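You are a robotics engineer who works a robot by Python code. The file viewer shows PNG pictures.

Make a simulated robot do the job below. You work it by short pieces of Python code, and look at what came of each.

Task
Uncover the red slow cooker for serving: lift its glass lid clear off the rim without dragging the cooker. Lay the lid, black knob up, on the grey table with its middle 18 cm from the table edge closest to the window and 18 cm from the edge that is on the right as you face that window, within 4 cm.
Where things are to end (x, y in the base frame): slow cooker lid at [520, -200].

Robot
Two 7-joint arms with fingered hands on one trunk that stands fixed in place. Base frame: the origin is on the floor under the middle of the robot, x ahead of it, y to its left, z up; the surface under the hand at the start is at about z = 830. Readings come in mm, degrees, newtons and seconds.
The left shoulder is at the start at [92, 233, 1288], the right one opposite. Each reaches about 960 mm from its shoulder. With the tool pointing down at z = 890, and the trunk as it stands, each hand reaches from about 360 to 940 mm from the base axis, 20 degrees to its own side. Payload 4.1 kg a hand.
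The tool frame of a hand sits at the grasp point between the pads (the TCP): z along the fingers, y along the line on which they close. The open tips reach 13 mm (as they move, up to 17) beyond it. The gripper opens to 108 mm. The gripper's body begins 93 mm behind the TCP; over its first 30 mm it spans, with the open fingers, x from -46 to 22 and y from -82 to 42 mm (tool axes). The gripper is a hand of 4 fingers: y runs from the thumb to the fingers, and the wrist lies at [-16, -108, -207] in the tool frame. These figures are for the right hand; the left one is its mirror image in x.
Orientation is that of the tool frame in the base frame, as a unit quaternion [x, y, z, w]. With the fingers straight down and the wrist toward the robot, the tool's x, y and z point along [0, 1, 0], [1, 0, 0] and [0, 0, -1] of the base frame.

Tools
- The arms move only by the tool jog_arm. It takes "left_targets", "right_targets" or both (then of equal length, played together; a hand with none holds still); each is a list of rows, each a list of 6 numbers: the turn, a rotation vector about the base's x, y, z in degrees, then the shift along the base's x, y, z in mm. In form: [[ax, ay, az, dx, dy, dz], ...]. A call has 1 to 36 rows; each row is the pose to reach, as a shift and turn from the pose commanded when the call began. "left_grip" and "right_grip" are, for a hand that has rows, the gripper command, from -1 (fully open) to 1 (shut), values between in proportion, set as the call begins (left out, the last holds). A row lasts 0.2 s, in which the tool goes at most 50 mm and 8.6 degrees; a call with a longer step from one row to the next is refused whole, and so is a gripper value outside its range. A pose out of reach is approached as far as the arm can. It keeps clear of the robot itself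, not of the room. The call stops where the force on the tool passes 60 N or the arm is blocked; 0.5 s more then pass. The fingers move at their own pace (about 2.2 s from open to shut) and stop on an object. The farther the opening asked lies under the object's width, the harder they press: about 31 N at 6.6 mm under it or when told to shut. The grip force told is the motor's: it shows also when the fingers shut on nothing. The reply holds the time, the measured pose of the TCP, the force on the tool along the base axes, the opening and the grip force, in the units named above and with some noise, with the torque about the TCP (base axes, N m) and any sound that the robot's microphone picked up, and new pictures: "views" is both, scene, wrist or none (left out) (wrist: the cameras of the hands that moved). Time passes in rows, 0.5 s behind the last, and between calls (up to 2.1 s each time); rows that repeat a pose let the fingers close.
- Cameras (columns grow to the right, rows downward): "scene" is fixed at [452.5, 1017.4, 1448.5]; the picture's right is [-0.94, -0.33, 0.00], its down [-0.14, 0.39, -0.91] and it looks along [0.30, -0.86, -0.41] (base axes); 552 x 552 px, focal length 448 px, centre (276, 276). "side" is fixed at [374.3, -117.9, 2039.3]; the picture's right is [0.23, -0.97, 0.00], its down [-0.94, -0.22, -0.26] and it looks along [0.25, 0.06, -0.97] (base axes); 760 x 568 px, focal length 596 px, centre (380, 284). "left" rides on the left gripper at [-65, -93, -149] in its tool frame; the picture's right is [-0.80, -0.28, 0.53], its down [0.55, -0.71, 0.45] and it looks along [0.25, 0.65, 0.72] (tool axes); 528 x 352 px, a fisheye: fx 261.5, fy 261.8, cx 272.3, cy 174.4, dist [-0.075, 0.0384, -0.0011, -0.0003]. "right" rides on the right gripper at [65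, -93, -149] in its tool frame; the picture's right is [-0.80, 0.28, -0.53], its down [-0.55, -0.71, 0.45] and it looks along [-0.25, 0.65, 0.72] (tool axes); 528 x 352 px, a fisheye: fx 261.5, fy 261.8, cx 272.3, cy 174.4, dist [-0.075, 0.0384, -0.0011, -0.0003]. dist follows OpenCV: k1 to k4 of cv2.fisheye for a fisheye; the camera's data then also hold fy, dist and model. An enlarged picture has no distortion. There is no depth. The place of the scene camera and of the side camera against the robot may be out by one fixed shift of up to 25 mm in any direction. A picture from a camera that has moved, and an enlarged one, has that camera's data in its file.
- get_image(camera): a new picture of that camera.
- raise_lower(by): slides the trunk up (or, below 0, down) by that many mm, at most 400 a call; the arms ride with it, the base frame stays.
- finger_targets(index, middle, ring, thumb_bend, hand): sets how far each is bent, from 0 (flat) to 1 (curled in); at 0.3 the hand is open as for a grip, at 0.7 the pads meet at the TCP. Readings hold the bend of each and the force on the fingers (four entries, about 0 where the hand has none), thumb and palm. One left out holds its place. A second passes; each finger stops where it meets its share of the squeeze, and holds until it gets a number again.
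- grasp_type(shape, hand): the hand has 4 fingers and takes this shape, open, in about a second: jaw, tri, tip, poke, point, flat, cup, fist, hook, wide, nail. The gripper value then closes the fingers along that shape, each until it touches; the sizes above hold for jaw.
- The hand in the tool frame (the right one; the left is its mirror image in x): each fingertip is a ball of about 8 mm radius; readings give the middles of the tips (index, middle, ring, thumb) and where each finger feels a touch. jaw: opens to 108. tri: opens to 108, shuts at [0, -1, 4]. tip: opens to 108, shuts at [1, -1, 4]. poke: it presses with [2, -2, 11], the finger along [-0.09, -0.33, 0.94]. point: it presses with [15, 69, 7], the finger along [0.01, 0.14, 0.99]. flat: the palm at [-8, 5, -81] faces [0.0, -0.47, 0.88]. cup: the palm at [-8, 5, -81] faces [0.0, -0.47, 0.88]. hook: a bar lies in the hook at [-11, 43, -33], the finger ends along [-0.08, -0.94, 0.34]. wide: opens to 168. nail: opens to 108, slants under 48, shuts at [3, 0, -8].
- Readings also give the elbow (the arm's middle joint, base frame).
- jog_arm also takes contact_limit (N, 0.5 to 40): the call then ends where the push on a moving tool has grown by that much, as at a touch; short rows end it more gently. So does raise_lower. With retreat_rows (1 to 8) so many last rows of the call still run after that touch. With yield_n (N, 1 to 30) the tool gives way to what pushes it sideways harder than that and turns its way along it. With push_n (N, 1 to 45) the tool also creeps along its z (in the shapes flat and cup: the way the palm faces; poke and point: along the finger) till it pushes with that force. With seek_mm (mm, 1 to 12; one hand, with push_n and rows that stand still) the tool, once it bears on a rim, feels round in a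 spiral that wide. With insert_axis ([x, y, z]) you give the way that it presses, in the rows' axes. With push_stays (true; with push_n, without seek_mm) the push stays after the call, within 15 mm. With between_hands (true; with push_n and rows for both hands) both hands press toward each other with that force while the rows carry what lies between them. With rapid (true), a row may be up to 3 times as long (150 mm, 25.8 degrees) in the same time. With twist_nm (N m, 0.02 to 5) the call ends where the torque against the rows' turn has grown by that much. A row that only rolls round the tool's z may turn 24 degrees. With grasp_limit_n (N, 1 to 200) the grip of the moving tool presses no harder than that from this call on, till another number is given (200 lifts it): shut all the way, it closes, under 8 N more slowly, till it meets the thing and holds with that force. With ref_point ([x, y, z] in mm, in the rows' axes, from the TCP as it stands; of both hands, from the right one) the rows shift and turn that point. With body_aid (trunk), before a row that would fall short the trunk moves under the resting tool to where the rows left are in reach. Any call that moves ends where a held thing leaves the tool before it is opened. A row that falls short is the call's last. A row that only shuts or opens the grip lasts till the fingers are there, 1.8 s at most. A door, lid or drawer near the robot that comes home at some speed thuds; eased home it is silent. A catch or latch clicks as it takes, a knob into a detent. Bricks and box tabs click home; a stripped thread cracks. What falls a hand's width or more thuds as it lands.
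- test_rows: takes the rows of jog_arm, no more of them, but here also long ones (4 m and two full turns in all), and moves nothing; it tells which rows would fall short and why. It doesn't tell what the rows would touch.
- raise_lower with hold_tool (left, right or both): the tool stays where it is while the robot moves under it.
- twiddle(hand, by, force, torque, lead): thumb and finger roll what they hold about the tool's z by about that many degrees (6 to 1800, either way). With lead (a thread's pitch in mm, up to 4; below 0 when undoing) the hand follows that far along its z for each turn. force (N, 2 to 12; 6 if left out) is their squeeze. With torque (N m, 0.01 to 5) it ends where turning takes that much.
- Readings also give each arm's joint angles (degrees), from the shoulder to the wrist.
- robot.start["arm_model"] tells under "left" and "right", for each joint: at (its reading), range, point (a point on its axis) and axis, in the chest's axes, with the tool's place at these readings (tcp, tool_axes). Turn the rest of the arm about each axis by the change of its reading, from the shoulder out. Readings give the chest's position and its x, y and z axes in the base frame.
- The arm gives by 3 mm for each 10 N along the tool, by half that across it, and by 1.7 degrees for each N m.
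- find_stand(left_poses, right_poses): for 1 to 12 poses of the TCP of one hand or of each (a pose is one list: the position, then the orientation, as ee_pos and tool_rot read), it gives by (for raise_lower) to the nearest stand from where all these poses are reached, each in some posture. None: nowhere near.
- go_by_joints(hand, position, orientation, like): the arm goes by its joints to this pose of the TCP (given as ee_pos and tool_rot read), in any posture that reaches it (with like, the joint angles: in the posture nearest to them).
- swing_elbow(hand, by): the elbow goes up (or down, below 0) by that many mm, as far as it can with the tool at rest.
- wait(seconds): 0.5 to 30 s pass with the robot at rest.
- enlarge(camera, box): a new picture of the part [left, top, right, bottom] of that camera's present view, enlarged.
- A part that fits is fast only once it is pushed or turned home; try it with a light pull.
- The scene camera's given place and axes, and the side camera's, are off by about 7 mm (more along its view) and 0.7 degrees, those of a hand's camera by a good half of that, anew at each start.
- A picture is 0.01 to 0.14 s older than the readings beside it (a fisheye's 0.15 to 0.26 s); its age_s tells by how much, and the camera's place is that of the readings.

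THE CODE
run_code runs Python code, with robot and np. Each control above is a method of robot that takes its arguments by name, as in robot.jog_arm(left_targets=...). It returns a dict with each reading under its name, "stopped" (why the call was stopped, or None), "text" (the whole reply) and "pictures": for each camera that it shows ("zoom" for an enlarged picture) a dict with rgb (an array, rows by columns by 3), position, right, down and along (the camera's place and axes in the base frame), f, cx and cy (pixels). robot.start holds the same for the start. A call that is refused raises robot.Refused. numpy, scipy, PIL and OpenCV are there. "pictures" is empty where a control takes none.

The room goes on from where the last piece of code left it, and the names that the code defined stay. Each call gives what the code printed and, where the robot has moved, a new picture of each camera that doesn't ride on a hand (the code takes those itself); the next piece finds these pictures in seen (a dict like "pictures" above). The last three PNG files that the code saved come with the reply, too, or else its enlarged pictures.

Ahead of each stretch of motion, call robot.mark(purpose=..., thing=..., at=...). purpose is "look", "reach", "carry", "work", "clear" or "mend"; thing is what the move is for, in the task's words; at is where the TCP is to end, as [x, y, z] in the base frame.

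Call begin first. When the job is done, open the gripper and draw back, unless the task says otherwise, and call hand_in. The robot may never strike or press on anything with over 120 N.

Request:
begin()

```text
The code runs in /workdir/runs/start0.
time_s: 0.0
left_ee_pos: [522.1, 110.6, 1182.3]
left_tool_rot: [0.707, 0.707, 0.0, -0.002]
left_contact_force: [-0.3, 1.1, -0.7]
left_wrist_torque: [-0.04, 0.02, -0.02]
left_opening: 107.6
left_grip_force: 0.0
left_shape: jaw
left_bend: [0.3, 0.3, 0.3, 0.3]
left_finger forces: [0.1, 0.0, 0.0, 0.0, 0.0, 0.1]
left_fingertips: [[-8.3, 61.0, 4.0], [9.7, 61.0, 3.7], [28.1, 61.7, -0.6], [7.5, -61.1, 1.6]]
left_joint angles: [87.5, 59.4, -57.1, 121.7, -108.8, 94.3, -101.2]
left_elbow: [394.9, 461.8, 1364.6]
right_ee_pos: [583.6, -338.9, 1152.5]
right_tool_rot: [0.706, 0.708, -0.001, 0.0]
right_contact_force: [-0.4, 0.3, 0.3]
right_wrist_torque: [0.0, 0.02, -0.01]
right_opening: 107.7
right_grip_force: 0.1
right_shape: jaw
right_bend: [0.3, 0.3, 0.3, 0.3]
right_finger forces: [0.1, 0.0, 0.0, 0.0, 0.1, 0.0]
right_fingertips: [[8.7, 60.9, 4.0], [-9.8, 61.3, 3.9], [-28.3, 61.6, 0.0], [-7.7, -60.6, 2.0]]
right_joint angles: [43.5, 77.6, -27.7, 131.3, 63.2, -84.5, 59.0]
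right_elbow: [243.1, -588.7, 1248.2]
trunk travel left (down, up): [-775.0, 165.0]
chest position: [4.4, 0.3, 1268.1]
chest axes: [[1.0, -0.0004, -0.0038], [0.0004, 1.0, 0.0008], [0.0038, -0.0008, 1.0]]
at 0 s; pictures: scene, side
```

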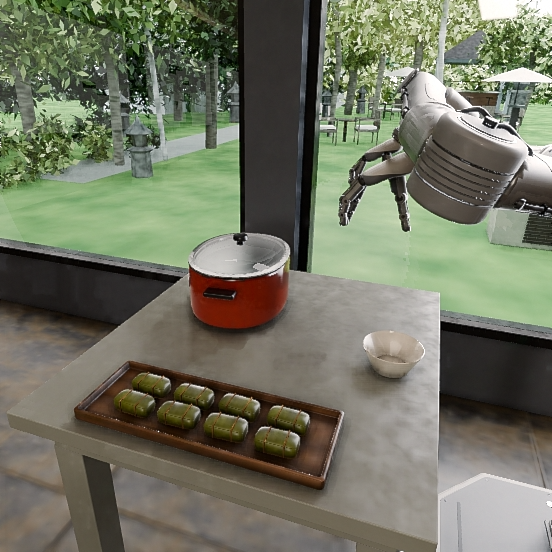

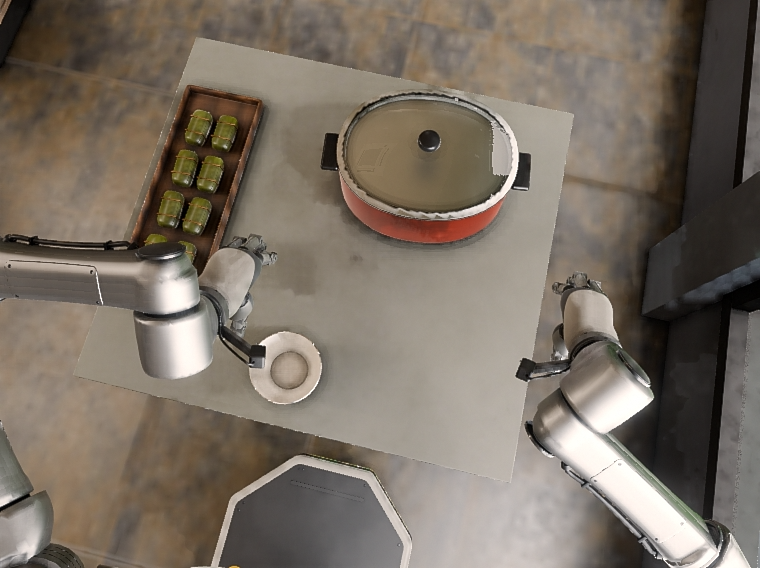

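```python
import numpy as np
from PIL import Image
S=robot.start
print(S.keys())
for k,v in S['pictures'].items():
    print(k,{a:(b if a!='rgb' else b.shape) for a,b in v.items()})
z1=robot.enlarge(camera='side',box=[310,70,550,260])
z2=robot.enlarge(camera='scene',box=[170,210,310,350])
for z in (z1,z2):
    print({a:(b if a!='rgb' else b.shape) for a,b in z['pictures']['zoom'].items()})
print(S['arm_model'])
```

```text
dict_keys(['stopped', 'text', 'time_s', 'left_ee_pos', 'left_tool_rot', 'left_contact_force', 'left_wrist_torque', 'left_opening', 'left_grip_force', 'left_shape', 'left_bend', 'left_finger forces', 'left_fingertips', 'left_joint angles', 'left_elbow', 'right_ee_pos', 'right_tool_rot', 'right_contact_force', 'right_wrist_torque', 'right_opening', 'right_grip_force', 'right_shape', 'right_bend', 'right_finger forces', 'right_fingertips', 'right_joint angles', 'right_elbow', 'trunk travel left (down, up)', 'chest position', 'chest axes', 'pictures', 'arm_model'])
scene {'position': array([ 452.5, 1017.4, 1448.5]), 'right': array([-0.9429, -0.333 ,  0.    ]), 'down': array([-0.1382,  0.3912, -0.9099]), 'along': array([ 0.303 , -0.8579, -0.4149]), 'f': 448.5, 'cx': 276.0, 'cy': 276.0, 'age_s': 0.03, 'rgb': (552, 552, 3)}
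right {'position': array([ 491.4, -271.7, 1299.5]), 'right': array([ 0.2834, -0.7974,  0.5327]), 'down': array([-0.7058, -0.5495, -0.447 ]), 'along': array([ 0.6493, -0.2493, -0.7186]), 'f': 261.5, 'cx': 272.3, 'cy': 174.4, 'fy': 261.8, 'dist': array([-0.075 ,  0.0384, -0.0011, -0.0003]), 'model': 'fisheye', 'age_s': 0.189, 'rgb': (352, 528, 3)}
left {'position': array([ 429.5,   45. , 1332.9]), 'right': array([-0.2847, -0.7975, -0.5319]), 'down': array([-0.7063,  0.5496, -0.446 ]), 'along': array([ 0.6481,  0.2487, -0.7198]), 'f': 261.5, 'cx': 272.3, 'cy': 174.4, 'fy': 261.8, 'dist': array([-0.075 ,  0.0384, -0.0011, -0.0003]), 'model': 'fisheye', 'age_s': 0.223, 'rgb': (352, 528, 3)}
side {'position': array([ 374.3, -117.9, 2039.3]), 'right': array([ 0.229 , -0.9734,  0.    ]), 'down': array([-0.9411, -0.2214, -0.2554]), 'along': array([ 0.2486,  0.0585, -0.9668]), 'f': 595.8, 'cx': 380.0, 'cy': 284.0, 'age_s': 0.039, 'rgb': (568, 760, 3)}
{'position': array([ 374.3, -117.9, 2039.3]), 'right': array([ 0.229 , -0.9734,  0.    ]), 'down': array([-0.9411, -0.2214, -0.2554]), 'along': array([ 0.2486,  0.0585, -0.9668]), 'f': 1781.1, 'cx': 230.5, 'cy': 639.7, 'age_s': 0.039, 'rgb': (568, 760, 3)}
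{'position': array([ 452.5, 1017.4, 1448.5]), 'right': array([-0.9429, -0.333 ,  0.    ]), 'down': array([-0.1382,  0.3912, -0.9099]), 'along': array([ 0.303 , -0.8579, -0.4149]), 'f': 1768.4, 'cx': 417.9, 'cy': 260.2, 'age_s': 0.03, 'rgb': (552, 552, 3)}
{'left': {'at': [87.52, 59.38, -57.08, 121.74, -108.84, 94.27, -101.24], 'range': [[-66.0, 170.0], [-23.0, 147.0], [-147.0, 147.0], [2.0, 144.0], [-164.0, 164.0], [-115.0, 115.0], [-172.0, 172.0]], 'point': [[65.2, 166.7, 0.4], [86.9, 234.1, 20.3], [171.8, 308.9, 39.9], [388.5, 459.9, 95.4], [429.5, 361.7, 124.0], [403.2, 129.4, 125.1], [436.6, 129.4, 81.4]], 'axis': [[0.0011, -0.9556, -0.2947], [0.0396, -0.2945, 0.9548], [-0.7396, -0.6512, -0.1702], [0.3319, -0.1329, -0.9339], [-0.109, 0.978, -0.178], [0.7796, 0.1952, 0.5952], [-0.607, 0.0008, 0.7947]], 'slides': [False, False, False, False, False, False, False], 'tcp': [512.8, 113.0, -81.1], 'tool_axes': [[0.0003, 1.0, -0.0007], [1.0, -0.0003, 0.0064], [0.0064, -0.0007, -1.0]]}, 'right': {'at': [43.5, 77.55, -27.7, 131.26, 63.15, -84.46, 58.98], 'range': [[-66.0, 170.0], [-23.0, 147.0], [-147.0, 147.0], [2.0, 144.0], [-164.0, 164.0], [-115.0, 115.0], [-172.0, 172.0]], 'point': [[65.2, -164.6, 0.7], [80.1, -236.5, 6.5], [119.3, -344.0, -3.1], [239.6, -585.1, -18.1], [316.1, -510.7, 9.6], [465.2, -352.8, 96.0], [498.6, -352.8, 52.3]], 'axis': [[-0.0011, -0.9551, 0.2963], [-0.7229, -0.204, -0.6602], [0.3407, -0.9364, -0.0837], [-0.1962, -0.1579, 0.9678], [0.4665, 0.853, 0.2338], [0.6809, -0.5151, 0.5207], [0.607, -0.0009, -0.7947]], 'slides': [False, False, False, False, False, False, False], 'tcp': [574.8, -336.8, -110.2], 'tool_axes': [[0.0003, 1.0, -0.001], [1.0, -0.0003, 0.0065], [0.0065, -0.001, -1.0]]}}
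at 0 s; pictures: 002_zoom.png, 003_zoom.png
```

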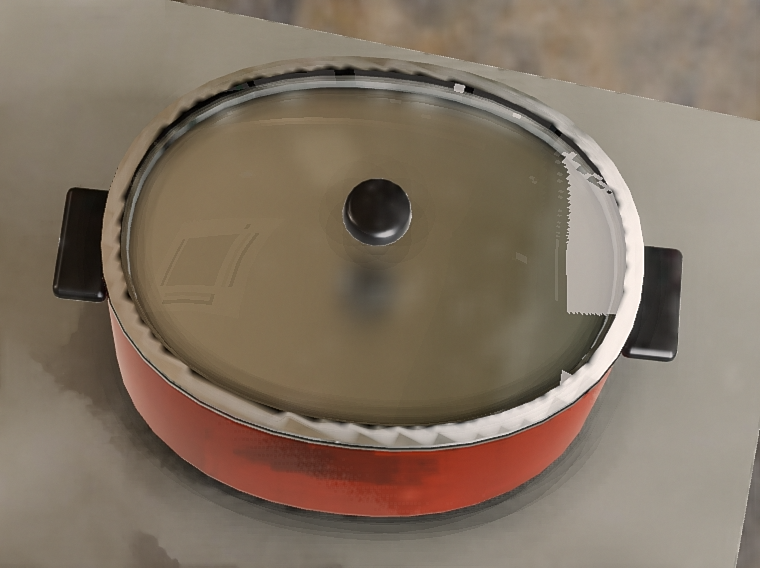

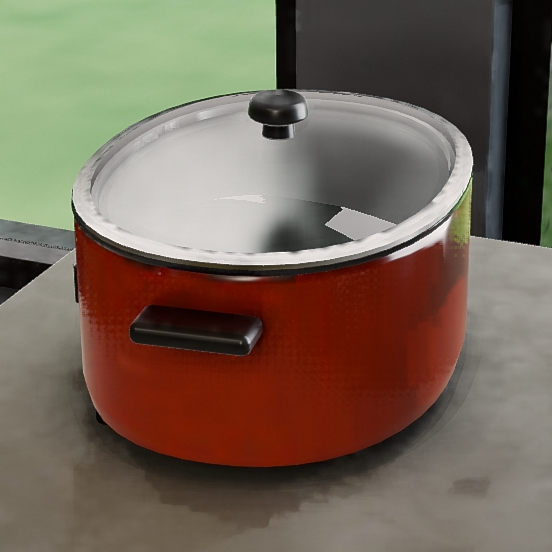

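```python
import cv2
def ray(p,u,v):
    if p.get('model')=='fisheye':
        K=np.array([[p['f'],0,p['cx']],[0,p['fy'],p['cy']],[0,0,1.]])
        x,y=cv2.fisheye.undistortPoints(np.array([[[u,v]]],float),K,np.array(p['dist'],float))[0,0]
    else:
        x=(u-p['cx'])/p['f'];y=(v-p['cy'])/p['f']
    d=np.array(p['right'])*x+np.array(p['down'])*y+np.array(p['along'])
    return np.array(p['position'],float),d/np.linalg.norm(d)
def onz(p,u,v,z):
    o,d=ray(p,u,v);return o+d*(z-o[2])/d[2]
def tri(*rs):
    A=np.zeros((3,3));b=np.zeros(3)
    for o,d in rs:
        M=np.eye(3)-np.outer(d,d);A+=M;b+=M@o
    x=np.linalg.solve(A,b)
    return x,[np.linalg.norm((np.eye(3)-np.outer(d,d))@(x-o)) for o,d in rs]
def proj(p,X):
    r=np.array(X,float)-p['position'];c=np.array([r@p['right'],r@p['down'],r@p['along']])
    if p.get('model')=='fisheye':
        K=np.array([[p['f'],0,p['cx']],[0,p['fy'],p['cy']],[0,0,1.]])
        return cv2.fisheye.distortPoints(np.array([[c[:2]/c[2]]]),K,np.array(p['dist'],float))[0,0]
    return np.array([p['cx']+p['f']*c[0]/c[2],p['cy']+p['f']*c[1]/c[2]])
pz1=z1['pictures']['zoom'];pz2=z2['pictures']['zoom']
print(tri(ray(pz1,377,208),ray(pz2,277.5,103)))
P=S['pictures']
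for uv in [(196,38),(573,113),(512,480),(75,376)]:
    print(onz(P['side'],*uv,830))
for uv in [(7,413),(440,293),(438,541)]:
    print(onz(P['scene'],*uv,830))
Image.fromarray(np.hstack([P['left']['rgb'],P['right']['rgb']])).save('hands.png')
zk=robot.enlarge(camera='scene',box=[220,220,260,260])['pictures']['zoom']
zs=robot.enlarge(camera='side',box=[399,115,459,165])['pictures']['zoom']
Image.fromarray(zk['rgb']).save('zk.png');Image.fromarray(zs['rgb']).save('zs.png')
```

```text
(array([ 939.67955524,  -80.17048646, 1022.27599763]), [np.float64(7.55730573734072), np.float64(7.557305737340552)])
[1169.57350568  514.62372058  830.        ]
[1176.73729645 -379.48533695  830.        ]
[ 362.4949136  -382.57802912  830.        ]
[357.53703462 510.17767184 830.        ]
[1190.1528134   536.52179057  830.        ]
[ 387.7825886  -310.51907146  830.        ]
[375.07669968 532.32729265 830.        ]
at 0 s; pictures: hands.png, zk.png, zs.png
```

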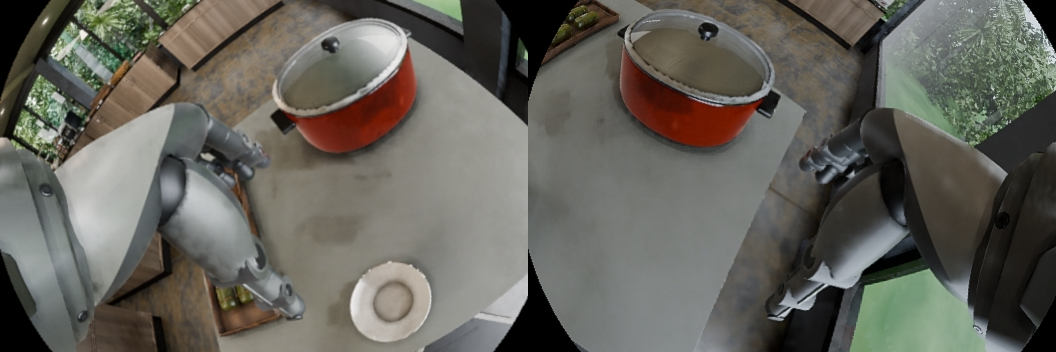

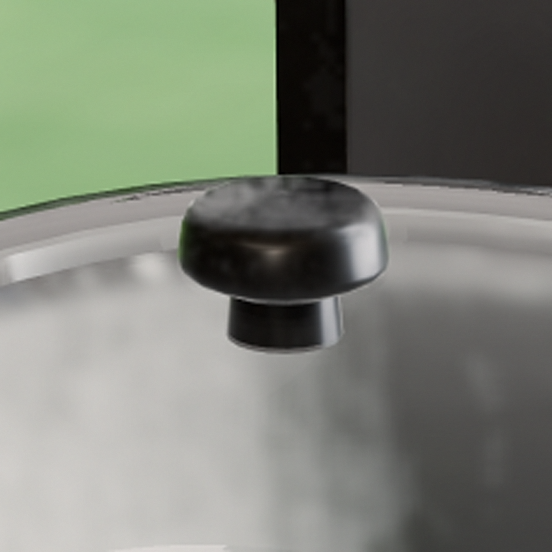

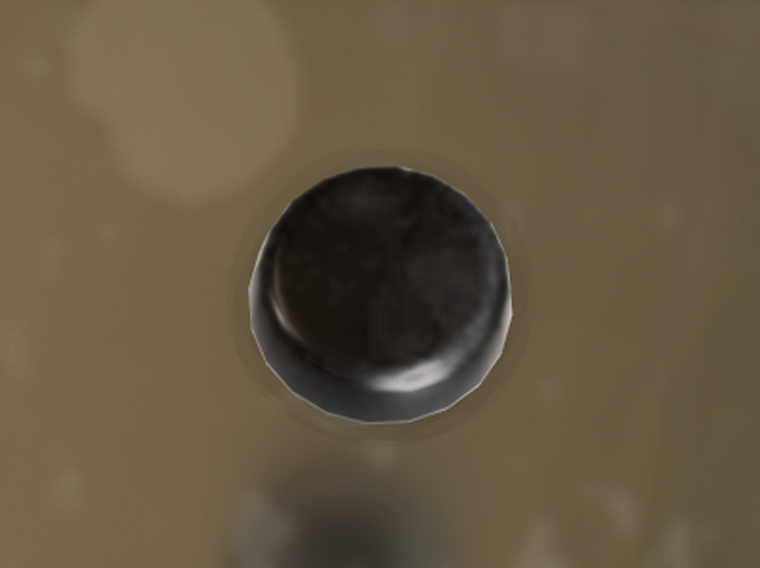

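```python
zl=robot.enlarge(camera='left',box=[265,5,425,165])['pictures']['zoom']
zr=robot.enlarge(camera='right',box=[85,0,265,160])['pictures']['zoom']
for z in (zl,zr):print({a:(b if a!='rgb' else b.shape) for a,b in z.items()})
zl2=robot.enlarge(camera='left',box=[301,25,361,65])['pictures']['zoom']
zr2=robot.enlarge(camera='right',box=[151,12,211,52])['pictures']['zoom']
for z in (zl2,zr2):print({a:(b if a!='rgb' else b.shape) for a,b in z.items()})
Image.fromarray(np.hstack([zl['rgb'],zr['rgb']])).save('a.png')
Image.fromarray(zl2['rgb']).save('b.png');Image.fromarray(zr2['rgb']).save('c.png')
```

```text
{'position': array([ 429.5,   45. , 1332.9]), 'right': array([-0.2847, -0.7975, -0.5319]), 'down': array([-0.7063,  0.5496, -0.446 ]), 'along': array([ 0.6481,  0.2487, -0.7198]), 'f': 581.3, 'cx': 26.0, 'cy': 548.8, 'age_s': 0.223, 'rgb': (528, 528, 3)}
{'position': array([ 491.4, -271.7, 1299.5]), 'right': array([ 0.2834, -0.7974,  0.5327]), 'down': array([-0.7058, -0.5495, -0.447 ]), 'along': array([ 0.6493, -0.2493, -0.7186]), 'f': 456.6, 'cx': 540.5, 'cy': 527.8, 'age_s': 0.189, 'rgb': (528, 528, 3)}
{'position': array([ 429.5,   45. , 1332.9]), 'right': array([-0.2847, -0.7975, -0.5319]), 'down': array([-0.7063,  0.5496, -0.446 ]), 'along': array([ 0.6481,  0.2487, -0.7198]), 'f': 1784.4, 'cx': -212.7, 'cy': 1290.4, 'age_s': 0.223, 'rgb': (528, 528, 3)}
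{'position': array([ 491.4, -271.7, 1299.5]), 'right': array([ 0.2834, -0.7974,  0.5327]), 'down': array([-0.7058, -0.5495, -0.447 ]), 'along': array([ 0.6493, -0.2493, -0.7186]), 'f': 1495.2, 'cx': 923.2, 'cy': 1275.1, 'age_s': 0.189, 'rgb': (528, 528, 3)}
at 0 s; pictures: a.png, b.png, c.png
```

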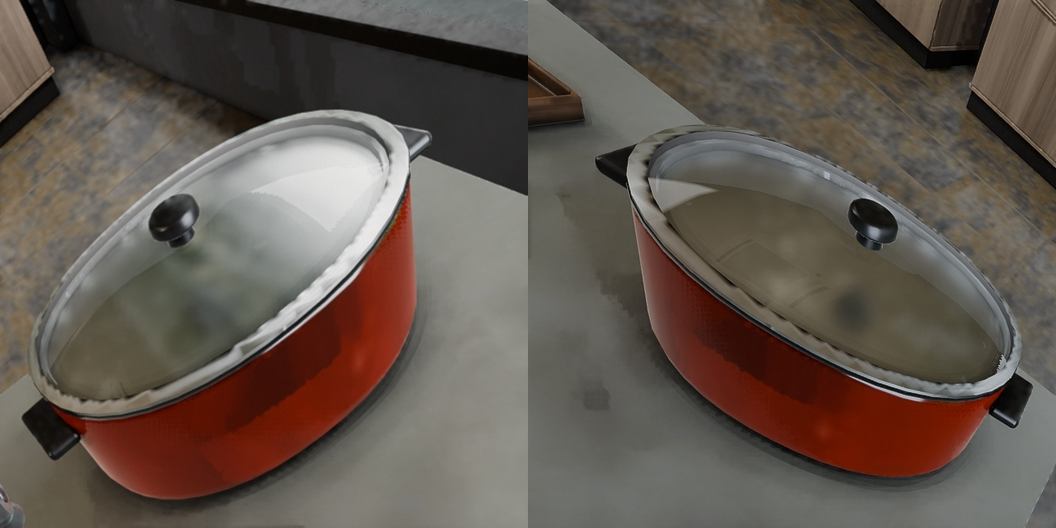

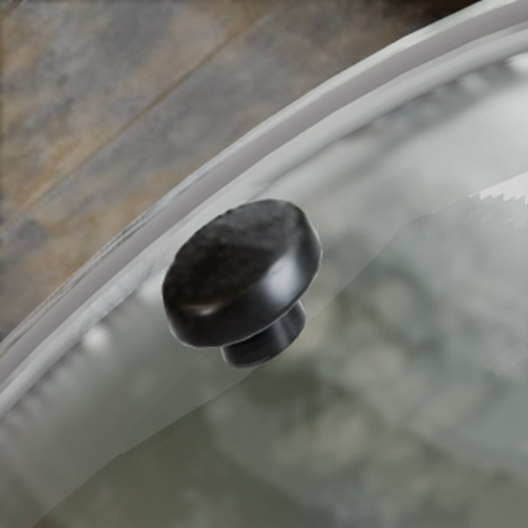

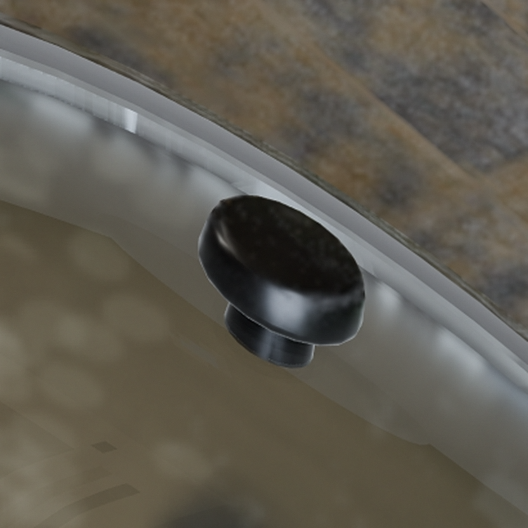

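```python
rl=ray(zl2,242,273);rr=ray(zr2,282,270);rs=ray(zs,380,295);rc=ray(zk,283,240)
print('hands',tri(rl,rr));print('fixed',tri(rs,rc));print('all',tri(rl,rr,rs,rc))
K=tri(rl,rr)[0]
def dist(p,X):return (X-p['position'])@p['along']
print('knob dia',264/zs['f']*dist(zs,K),209/zk['f']*dist(zk,K),'neck',115/zk['f']*dist(zk,K), 'mm/px',dist(zk,K)/zk['f'])
# table corners
print('corner far right', tri(ray(P['right'],277,113),ray(P['side'],573,113)), onz(P['right'],277,113,830))
for uv in [(277,113),(240,190),(200,280),(168,350)]:print(onz(P['right'],*uv,830))
for uv in [(527,283),(480,313),(425,350),(528,127),(420,41)]:print(onz(P['left'],*uv,830))
# lid rim
for z in (990,):
  for uv in [(122,240),(627,265),(370,72),(385,428),(102,240),(644,265),(370,56),(385,446)]:print(onz(pz1,*uv,z))
print('bowl',onz(P['side'],286,367,890),onz(P['side'],322,367,890),onz(P['side'],250,367,890), tri(ray(P['side'],286,367),ray(P['scene'],394,346)),tri(ray(P['left'],390,301),ray(P['side'],286,367)))
```

```text
hands (array([ 899.43475475,  -84.2885402 , 1040.2448637 ]), [np.float64(3.347135165391802), np.float64(3.347135165391989)])
fixed (array([ 939.35112268,  -80.55781146, 1018.2882628 ]), [np.float64(7.845615346403392), np.float64(7.845615346403154)])
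all (array([ 933.50169166,  -80.44912881, 1021.23769287]), [np.float64(12.589241559877127), np.float64(11.889488487738365), np.float64(4.372283349628117), np.float64(12.23512214564255)])
knob dia 42.84417377113059 42.207399916637094 neck 23.224167418245294 mm/px 0.20194928189778516
corner far right (array([1215.34402134, -389.92400245,  771.37644396]), [np.float64(2.191621796465988), np.float64(2.1916217964660474)]) [1134.43616443 -374.80601096  830.        ]
[1134.43616443 -374.80601096  830.        ]
[ 822.02595319 -377.56707277  830.        ]
[ 598.37707984 -380.44247026  830.        ]
[ 446.16425948 -377.67368421  830.        ]
[ 327.84148333 -146.03713943  830.        ]
[340.50281239 -40.10544865 830.        ]
[335.63061797  77.27248342 830.        ]
[ 565.015009   -380.34083243  830.        ]
[ 990.31308415 -394.0196624   830.        ]
[888.68334178  75.32870705 990.        ]
[ 946.09976512 -246.16968082  990.        ]
[1045.66849557  -55.29118448  990.        ]
[ 800.45780013 -117.47570616  990.        ]
[885.71659003  87.93934531 990.        ]
[ 948.61160336 -256.84663861  990.        ]
[1057.4578858   -52.76533478  990.        ]
[ 788.65863356 -119.97712899  990.        ]
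bowl [467.59334611  89.89488464 890.        ] [483.45829813  22.4584467  890.        ] [451.7283941  157.33132259 890.        ] (array([478.44260297,  94.18012375, 866.40917008]), [np.float64(8.905664377813581), np.float64(8.905664377813608)]) (array([460.14774462,  88.04409942, 909.77071294]), [np.float64(6.087708535005372), np.float64(6.087708535005389)])
at 0 s; pictures: none, as the robot has not moved
```

```python
from scipy.spatial.transform import Rotation as Rot
p0=np.array(S['right_ee_pos'])
def row(p,yaw,base=p0):return [0,0,yaw,*(np.array(p,float)-base)]
t=robot.test_rows(right_targets=[row([908,-82,1110],10),row([912,-82,1020],10),row([912,-82,1100],10),row([620,-170,1080],3),row([520,-200,880],0),row([500,-220,1050],0)])
print(t['text'])
for nm in ('right','left'):
    R=Rot.from_quat(S[nm+'_tool_rot']);
    for tp in S[nm+'_fingertips']:
        X=R.apply(tp)+S[nm+'_ee_pos'];print(nm,X.round(1),proj(P[nm],X).round(1),proj(P['side'],X).round(1),proj(P['scene'],X).round(1))
za=robot.enlarge(camera='side',box=[530,255,630,375])['pictures']['zoom']
zb=robot.enlarge(camera='scene',box=[325,150,425,250])['pictures']['zoom']
zc=robot.enlarge(camera='right',box=[210,120,400,340])['pictures']['zoom']
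from PIL import ImageDraw
def draw(p,pts,name,rad=8):
    im=Image.fromarray(p['rgb']).copy();d=ImageDraw.Draw(im)
    for X in pts:
        u,v=proj(p,X);r=rad*p['f']/dist(p,X);d.ellipse([u-r,v-r,u+r,v+r],outline=(255,0,0))
    im.save(name)
tips=[Rot.from_quat(S[nm+'_tool_rot']).apply(tp)+S[nm+'_ee_pos'] for nm in('right','left') for tp in S[nm+'_fingertips']]
draw(za,tips,'a.png');draw(zb,tips,'b.png');draw(zc,tips[:4],'c.png')
```

```text
right hand would fall short: row 6 (row 6: joint 3, 4 at its end (1 is at the shoulder); short by 23.0 mm and 0.0 degrees; another posture of the arm reaches the last pose; with body_aid the robot looks for a place from which the rows are in reach)
right fingertips at the last pose, as now bent (base frame): [[560.0, -210.0, 1047.0], [561.0, -229.0, 1047.0], [561.0, -247.0, 1051.0], [438.0, -226.0, 1049.0]]
right [ 644.5 -330.  1148.4] [283.3 164.5] [554.5 297.2] [365.7 182. ]
right [ 644.9 -348.5 1148.5] [300.2 175.9] [566.5 299.6] [366.5 180.6]
right [ 645.3 -367.  1152.5] [318.7 185.1] [579.4 301.4] [367.5 178.1]
right [ 523.  -346.8 1150.6] [255.6 310.2] [553.3 376.9] [408.2 183.1]
left [ 583.1  102.3 1178.1] [264.1 165.2] [269.4 267.2] [362.9 213.8]
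left [ 583.1  120.3 1178.5] [247.7 176.4] [257.9 264.5] [361.5 216. ]
left [ 583.8  138.7 1182.8] [228.9 185. ] [245.7 260.6] [359.8 216.4]
left [ 461.   118.1 1180.9] [293.6 309.1] [235.5 342.8] [423.7 220.5]
at 0 s; pictures: scene, side, a.png, b.png, c.png
```

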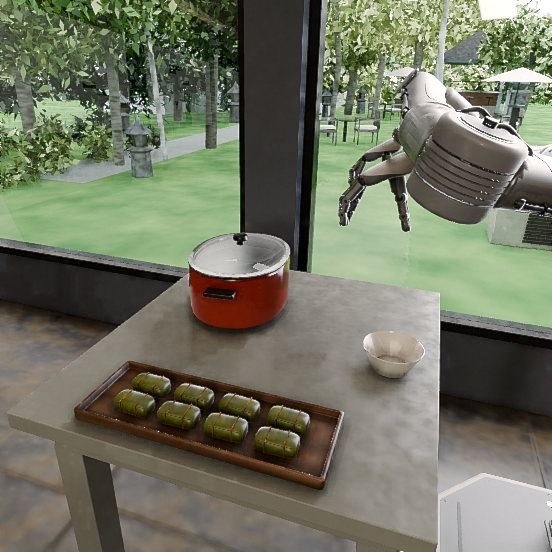

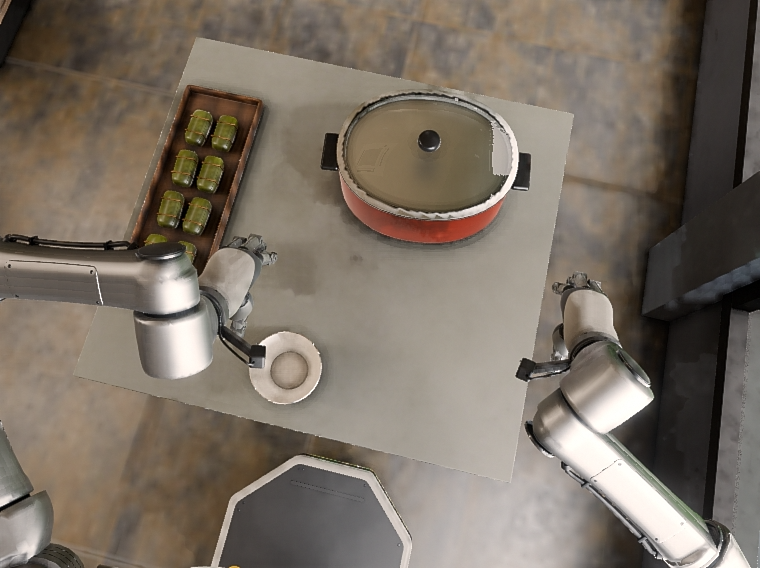

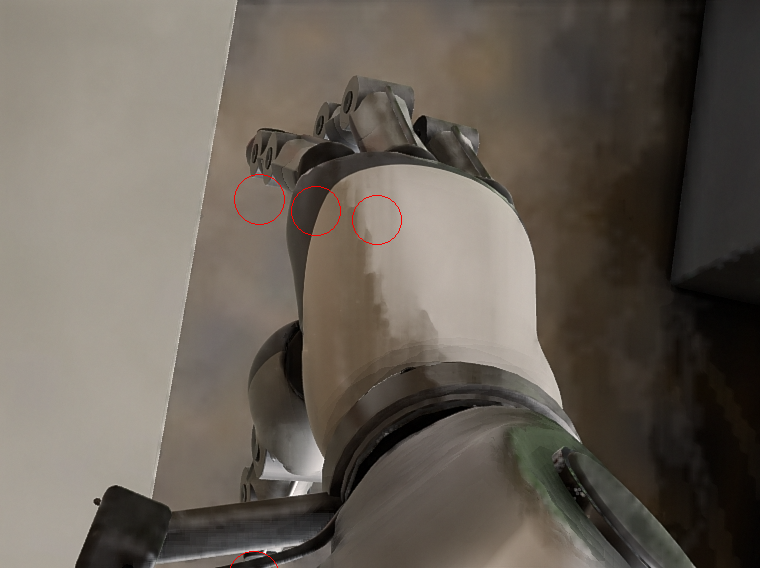

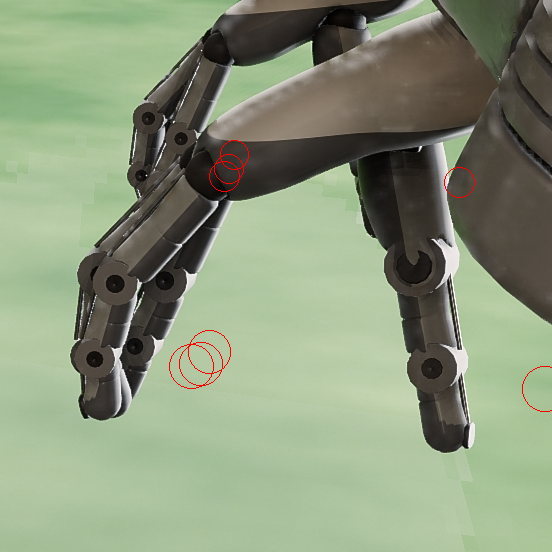

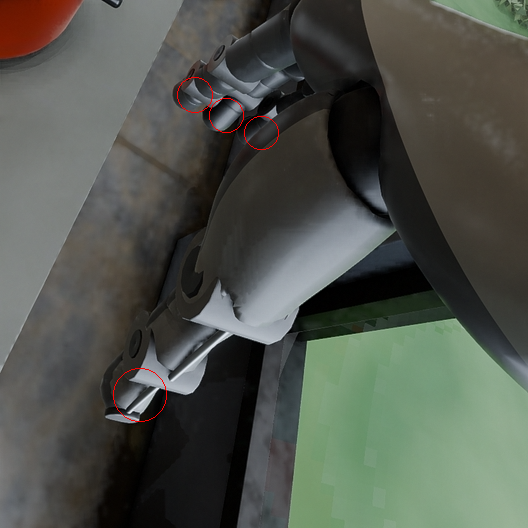

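```python
def ease(n):
    t=np.arange(1,n+1)/n
    return 0.5-0.5*np.cos(np.pi*t)
cmd=p0.copy();yaw=0.
robot.mark(purpose='reach',thing='black knob of the slow cooker lid',at=[905,-84,1030])
r=robot.grasp_type(shape='tri',hand='right')
goal=np.array([904,-84,1095.])
rows=[]
for s in ease(14):
    p=cmd+(goal-cmd)*s; p[2]=cmd[2]+(goal[2]-cmd[2])*s**3
    rows.append([0,0,10*s,*(p-cmd)])
r1=robot.jog_arm(right_targets=rows,right_grip=-0.35,views='wrist')
cmd=goal.copy();yaw=10.
print(r1['text'])
g1=robot.get_image(camera='right')['pictures']['right']
print(proj(g1,[905,-84,1035]))
u,v=proj(g1,[905,-84,1035])
h1=robot.enlarge(camera='right',box=[int(u-70),int(v-80),int(u+90),int(v+80)])['pictures']['zoom']
Image.fromarray(g1['rgb']).save('a.png');Image.fromarray(h1['rgb']).save('b.png')
```

```text
time_s: 5.0
left_ee_pos: [522.8, 112.5, 1183.6]
left_tool_rot: [0.707, 0.707, -0.001, -0.001]
left_contact_force: [-0.9, -0.3, 0.1]
left_wrist_torque: [-0.01, 0.03, -0.01]
left_opening: 107.6
left_grip_force: 0.1
left_shape: jaw
left_bend: [0.3, 0.3, 0.3, 0.3]
left_finger forces: [0.0, 0.0, 0.1, 0.0, 0.0, 0.0]
left_fingertips: [[-8.3, 61.0, 4.0], [9.7, 61.0, 3.7], [28.1, 61.7, -0.6], [7.5, -61.1, 1.6]]
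left_joint angles: [87.6, 59.4, -57.0, 121.9, -108.7, 94.4, -101.1]
left_elbow: [394.4, 457.9, 1360.1]
right_ee_pos: [902.9, -84.6, 1096.1]
right_tool_rot: [0.645, 0.764, -0.002, 0.0]
right_contact_force: [-0.1, -0.1, -0.3]
right_wrist_torque: [0.04, -0.03, -0.01]
right_opening: 74.4
right_grip_force: 0.0
right_shape: tri
right_bend: [0.43, 0.43, 0.95, 0.42]
right_finger forces: [0.1, 0.0, 0.0, 0.1, 0.0, 0.1]
right_fingertips: [[8.5, 44.5, 5.9], [-10.5, 44.2, 3.3], [-27.2, -8.1, -59.1], [-5.2, -43.5, 3.5]]
right_joint angles: [82.4, 19.6, -53.0, 42.7, 54.1, -64.8, 28.6]
right_elbow: [477.0, -234.8, 1255.5]
right joints allow a turn about the tool's z of: [30.0, -20.0]
trunk travel left (down, up): [-775.0, 165.0]
chest position: [7.0, -0.2, 1268.2]
chest axes: [[1.0, 0.0, -0.005], [0.0, 1.0, -0.0004], [0.005, 0.0004, 1.0]]
[236.97305539 243.63002617]
at 5 s; pictures: scene, side, a.png, b.png
```

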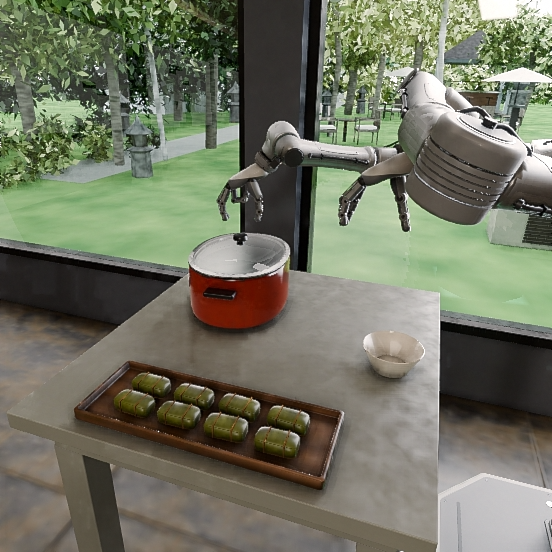

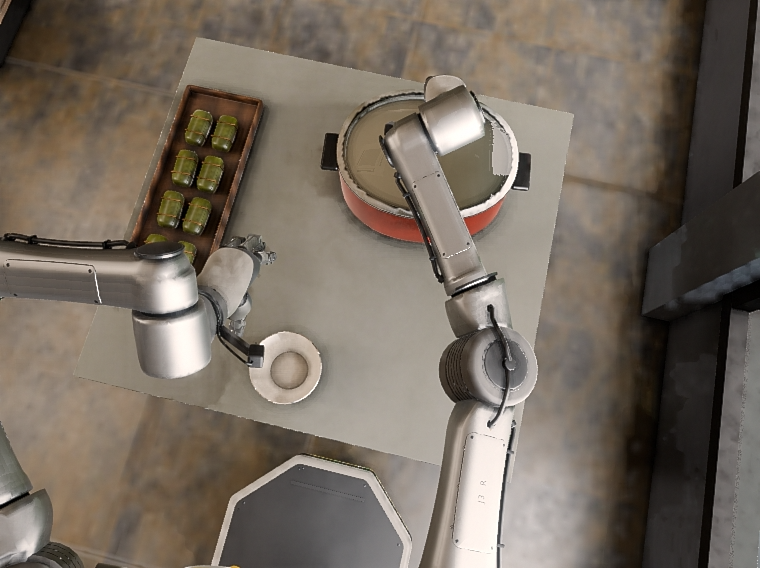

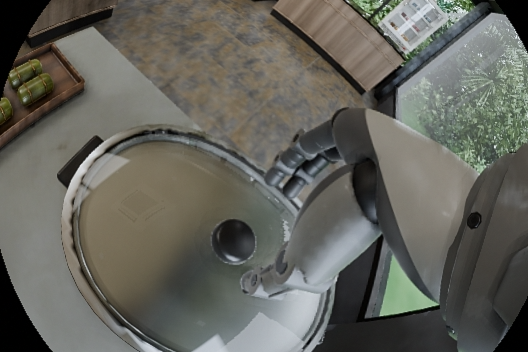

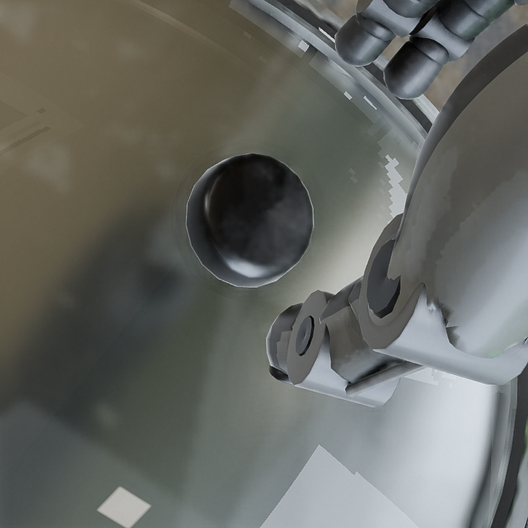

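```python
def tipsw(r):
    R=Rot.from_quat(r['right_tool_rot']);return [R.apply(t)+r['right_ee_pos'] for t in r['right_fingertips']]
T=tipsw(r1);print(np.round(T,1))
rh=ray(h1,251,220)
print('h1+right0',tri(rh,rr));print('h1+left0',tri(rh,rl));print('3',tri(rh,rr,rl))
for X in T:print(proj(h1,X))
s1=robot.enlarge(camera='scene',box=[200,175,280,255])['pictures']['zoom']
draw(s1,T,'a.png');draw(h1,T,'b.png')
for X in T:print(proj(s1,X))
print({a:(b if a!='rgb' else b.shape) for a,b in h1.items()})
```

```text
[[ 945.3  -68.8 1090. ]
 [ 948.2  -87.5 1092.7]
 [ 899.6 -112.6 1155.3]
 [ 860.9  -97.  1092.7]]
h1+right0 (array([ 904.9274992 ,  -81.26720752, 1032.90515649]), [np.float64(0.22274311422124324), np.float64(0.22274311422153595)])
h1+left0 (array([ 899.09232227,  -81.22048465, 1044.38553913]), [np.float64(2.30726676996009), np.float64(2.3072667699600125)])
3 (array([ 902.3155109 ,  -82.74198261, 1038.32643336]), [np.float64(2.4590133330035795), np.float64(3.3097492464597167), np.float64(4.093993962298236)])
[366.2711922   44.55761103]
[418.98747772  74.88719268]
[606.91060564 184.7817774 ]
[313.64131196 348.98552994]
[265.24598532 277.03738573]
[277.29276018 257.16229307]
[410.07692591  98.77984127]
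[489.2150841 271.5436244]
{'position': array([ 800.2,  -35. , 1244.1]), 'right': array([ 0.4145, -0.7373,  0.5336]), 'down': array([-0.6024, -0.6617, -0.4465]), 'along': array([ 0.6822, -0.1363, -0.7183]), 'f': 696.3, 'cx': 357.0, 'cy': 32.5, 'age_s': 0.212, 'rgb': (528, 528, 3)}
at 5 s; pictures: a.png, b.png
```

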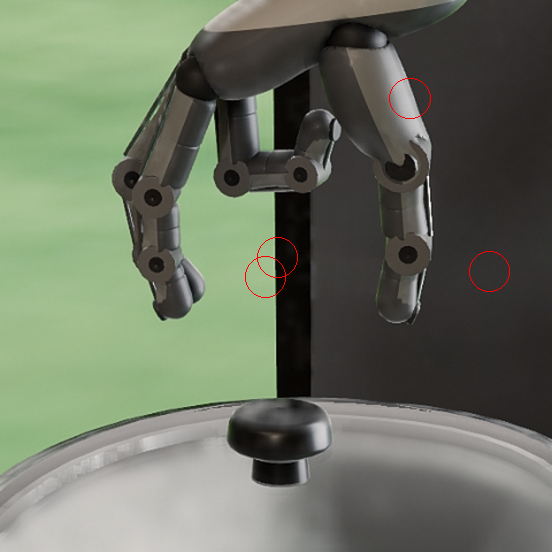

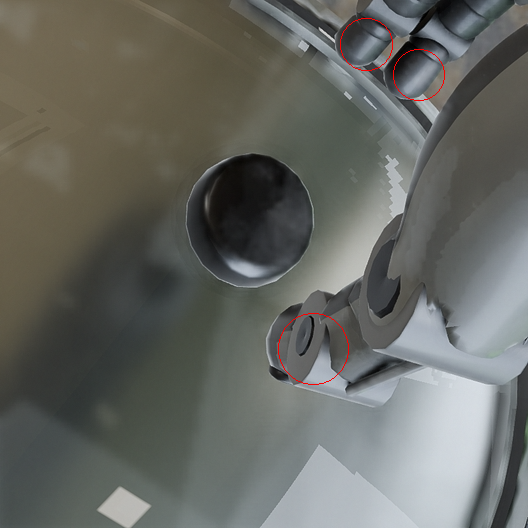

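```python
for du,dv in [(92,-26),(92,-22),(92,-30)]:
  for hu,hv in [(0,0),(8,1)]:
    print(du,dv,hu,hv,tri(ray(s1,279.5+du,428+dv),ray(h1,251+hu,220+hv)))
print('size-based', 42.2*h1['f']/127)
o,d=rh;print(o+d*(42.2*h1['f']/127)/(d@h1['along']))
```

```text
92 -26 0 0 (array([ 904.11425436,  -80.08927764, 1038.14000148]), [np.float64(1.4758184030269061), np.float64(1.4758184030268036)])
92 -26 8 1 (array([ 905.61044524,  -82.74732818, 1037.26841922]), [np.float64(1.0722307886436704), np.float64(1.0722307886435518)])
92 -22 0 0 (array([ 904.64494747,  -80.5217188 , 1036.37179177]), [np.float64(1.1560931842904358), np.float64(1.156093184290386)])
92 -22 8 1 (array([ 906.15297526,  -83.2003507 , 1035.4910623 ]), [np.float64(0.7484866914629817), np.float64(0.7484866914627776)])
92 -30 0 0 (array([ 903.58433141,  -79.65721432, 1039.9050063 ]), [np.float64(1.7948833913923263), np.float64(1.7948833913924813)])
92 -30 8 1 (array([ 905.06871259,  -82.29471754, 1039.04251027]), [np.float64(1.395294836629081), np.float64(1.3952948366289333)])
size-based 231.36897637795275
[ 905.91744286  -81.7961252  1031.27774607]
at 5 s; pictures: none, as the robot has not moved
```

```python
d=np.array([1.6,3.8,-63.])
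rows=[[0,0,0,d[0]*min(1,1.6*s),d[1]*min(1,1.6*s),d[2]*s] for s in ease(6)]
robot.mark(purpose='reach',thing='black knob of the slow cooker lid',at=[905,-81,1033])
r2=robot.jog_arm(right_targets=rows,right_grip=-0.15)
cmd=cmd+d
def show(r):
    print('stopped',r['stopped'])
    for k in r:
        if k.startswith('right') and k not in('right_joint angles',):print(k,r[k])
    for l in r['text'].split('\n'):
        if not l.startswith(('left_','right_','chest','trunk')):print('  |',l)
show(r2)
s2=robot.enlarge(camera='scene',box=[210,205,270,265])['pictures']['zoom']
h2=robot.enlarge(camera='right',box=[200,150,350,300])['pictures']['zoom']
```

```text
stopped None
right_ee_pos [905.3, -78.5, 1032.5]
right_tool_rot [0.643, 0.765, -0.002, -0.001]
right_contact_force [0.3, -0.4, 1.3]
right_wrist_torque [-0.01, 0.01, 0.0]
right_opening 62.0
right_grip_force 0.1
right_shape tri
right_bend [0.47, 0.47, 0.95, 0.47]
right_finger forces [0.0, 0.0, 0.0, 0.1, 0.0, 0.1]
right_fingertips [[9.6, 39.4, 5.1], [-9.0, 38.9, 4.1], [-27.1, -7.8, -60.1], [-4.0, -38.5, 3.0]]
right_elbow [469.7, -217.8, 1223.2]
right joints allow a turn about the tool's z of [30.0, -10.0]
  | time_s: 7.1
  | right joints allow a turn about the tool's z of: [30.0, -10.0]
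at 7 s; pictures: scene, side, 022_zoom.png, 023_zoom.png
```

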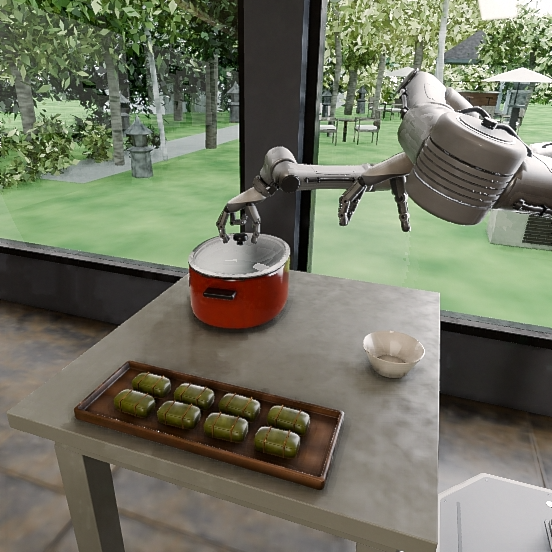

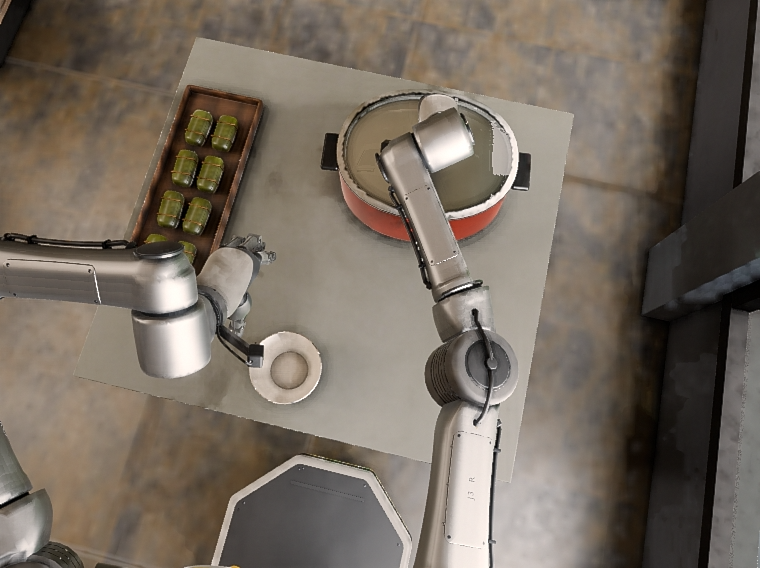

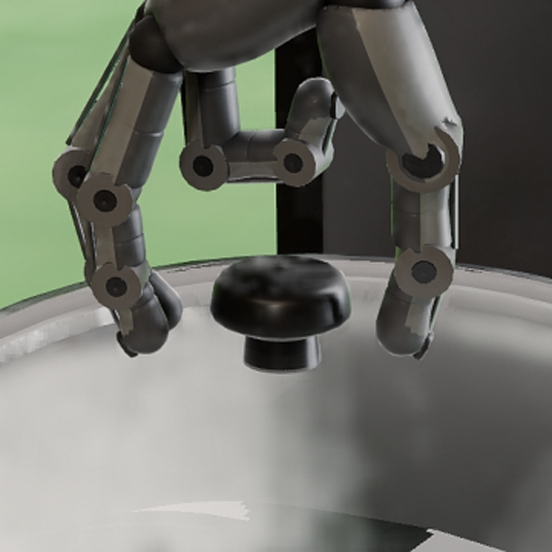

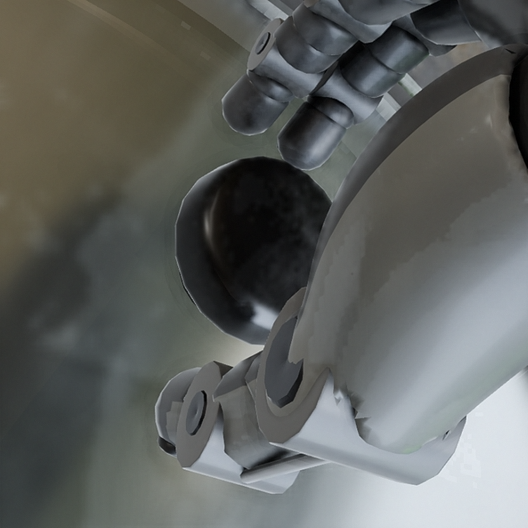

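```python
d=np.array([-0.5,-1.8,0.])
robot.mark(purpose='reach',thing='black knob of the slow cooker lid',at=[905,-81,1033])
r3=robot.jog_arm(right_targets=[[0,0,0,*d]]*4,right_grip=1.0)
cmd=cmd+d
show(r3)
s3=robot.enlarge(camera='scene',box=[210,205,270,265])['pictures']['zoom']
h3=robot.enlarge(camera='right',box=[200,150,350,300])['pictures']['zoom']
pr=np.array(r3['right_ee_pos'])
t=robot.test_rows(right_targets=[row([905,-81,1110],0,pr),row([760,-125,1115],-4,pr),row([620,-170,1080],-8,pr),row([530,-197,960],-10,pr),row([520,-200,870],-10,pr),row([520,-200,980],-10,pr),row([520,-260,1040],-10,pr)])
print(t['text'])
```

```text
stopped None
right_ee_pos [906.6, -80.2, 1033.0]
right_tool_rot [0.643, 0.765, -0.002, -0.001]
right_contact_force [1.6, -0.1, 0.3]
right_mean force [0.22, 0.12, -0.22]
right_wrist_torque [-0.02, 0.01, -0.03]
right_opening 36.3
right_grip_force 22.0
right_shape tri
right_bend [0.58, 0.57, 0.95, 0.54]
right_finger forces [1.4, 0.9, 0.0, 0.1, 1.4, 0.0]
right_fingertips [[10.1, 23.5, 4.8], [-9.3, 24.9, 4.3], [-27.1, -7.8, -60.1], [-3.0, -30.5, 3.6]]
right_touch [[7.9, 18.0, 2.4], [-7.7, 18.9, 1.9], None, [-0.8, -22.9, 1.8]]
right_elbow [468.6, -225.6, 1223.0]
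right joints allow a turn about the tool's z of [30.0, -10.0]
  | time_s: 8.4
  | right joints allow a turn about the tool's z of: [30.0, -10.0]
every row is in reach
right fingertips at the last pose, as now bent (base frame): [[540.0, -251.0, 1035.0], [541.0, -270.0, 1035.0], [509.0, -288.0, 1100.0], [486.0, -264.0, 1037.0]]
at 8 s; pictures: scene, side, 026_zoom.png, 027_zoom.png
```

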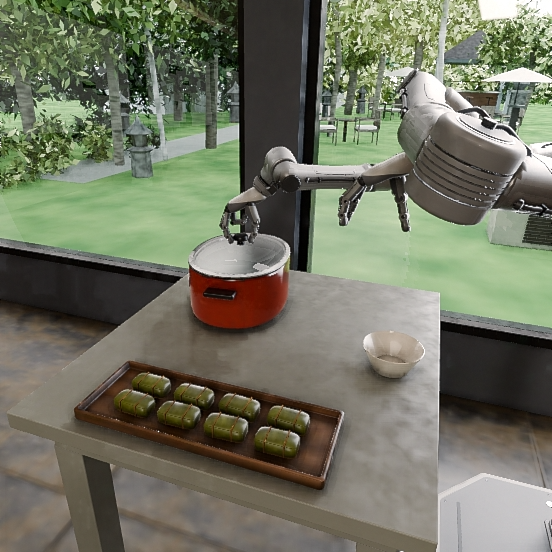

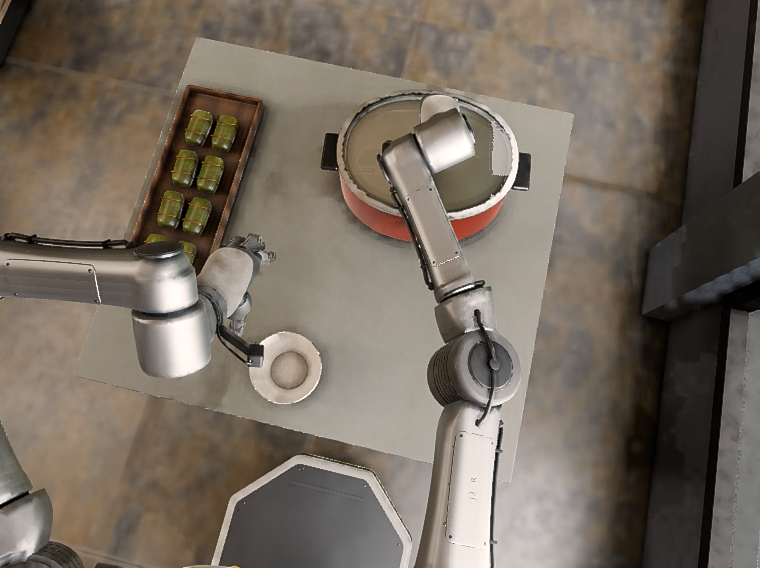

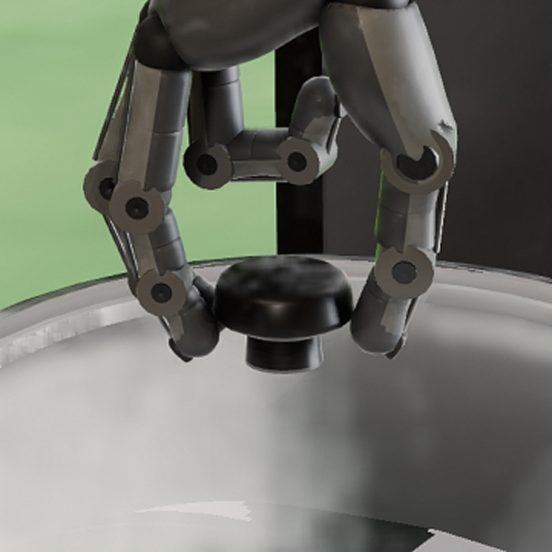

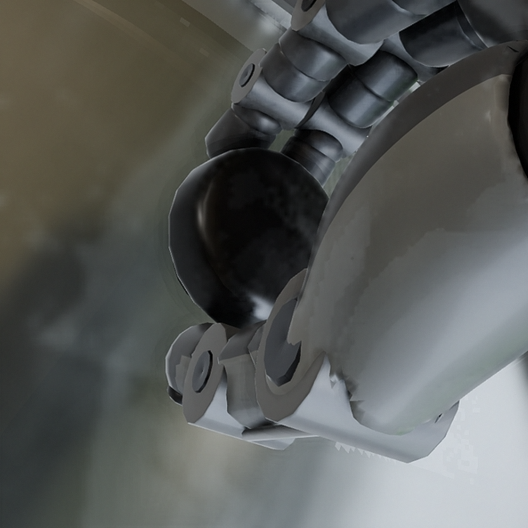

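```python
q=robot.get_image(camera='right');print(q['text']);print(q.keys())
s3=robot.enlarge(camera='scene',box=[210,205,270,265])['pictures']['zoom']
```

```text
taken
dict_keys(['stopped', 'text', 'taken', 'pictures'])
at 8 s; pictures: 031_zoom.png
```

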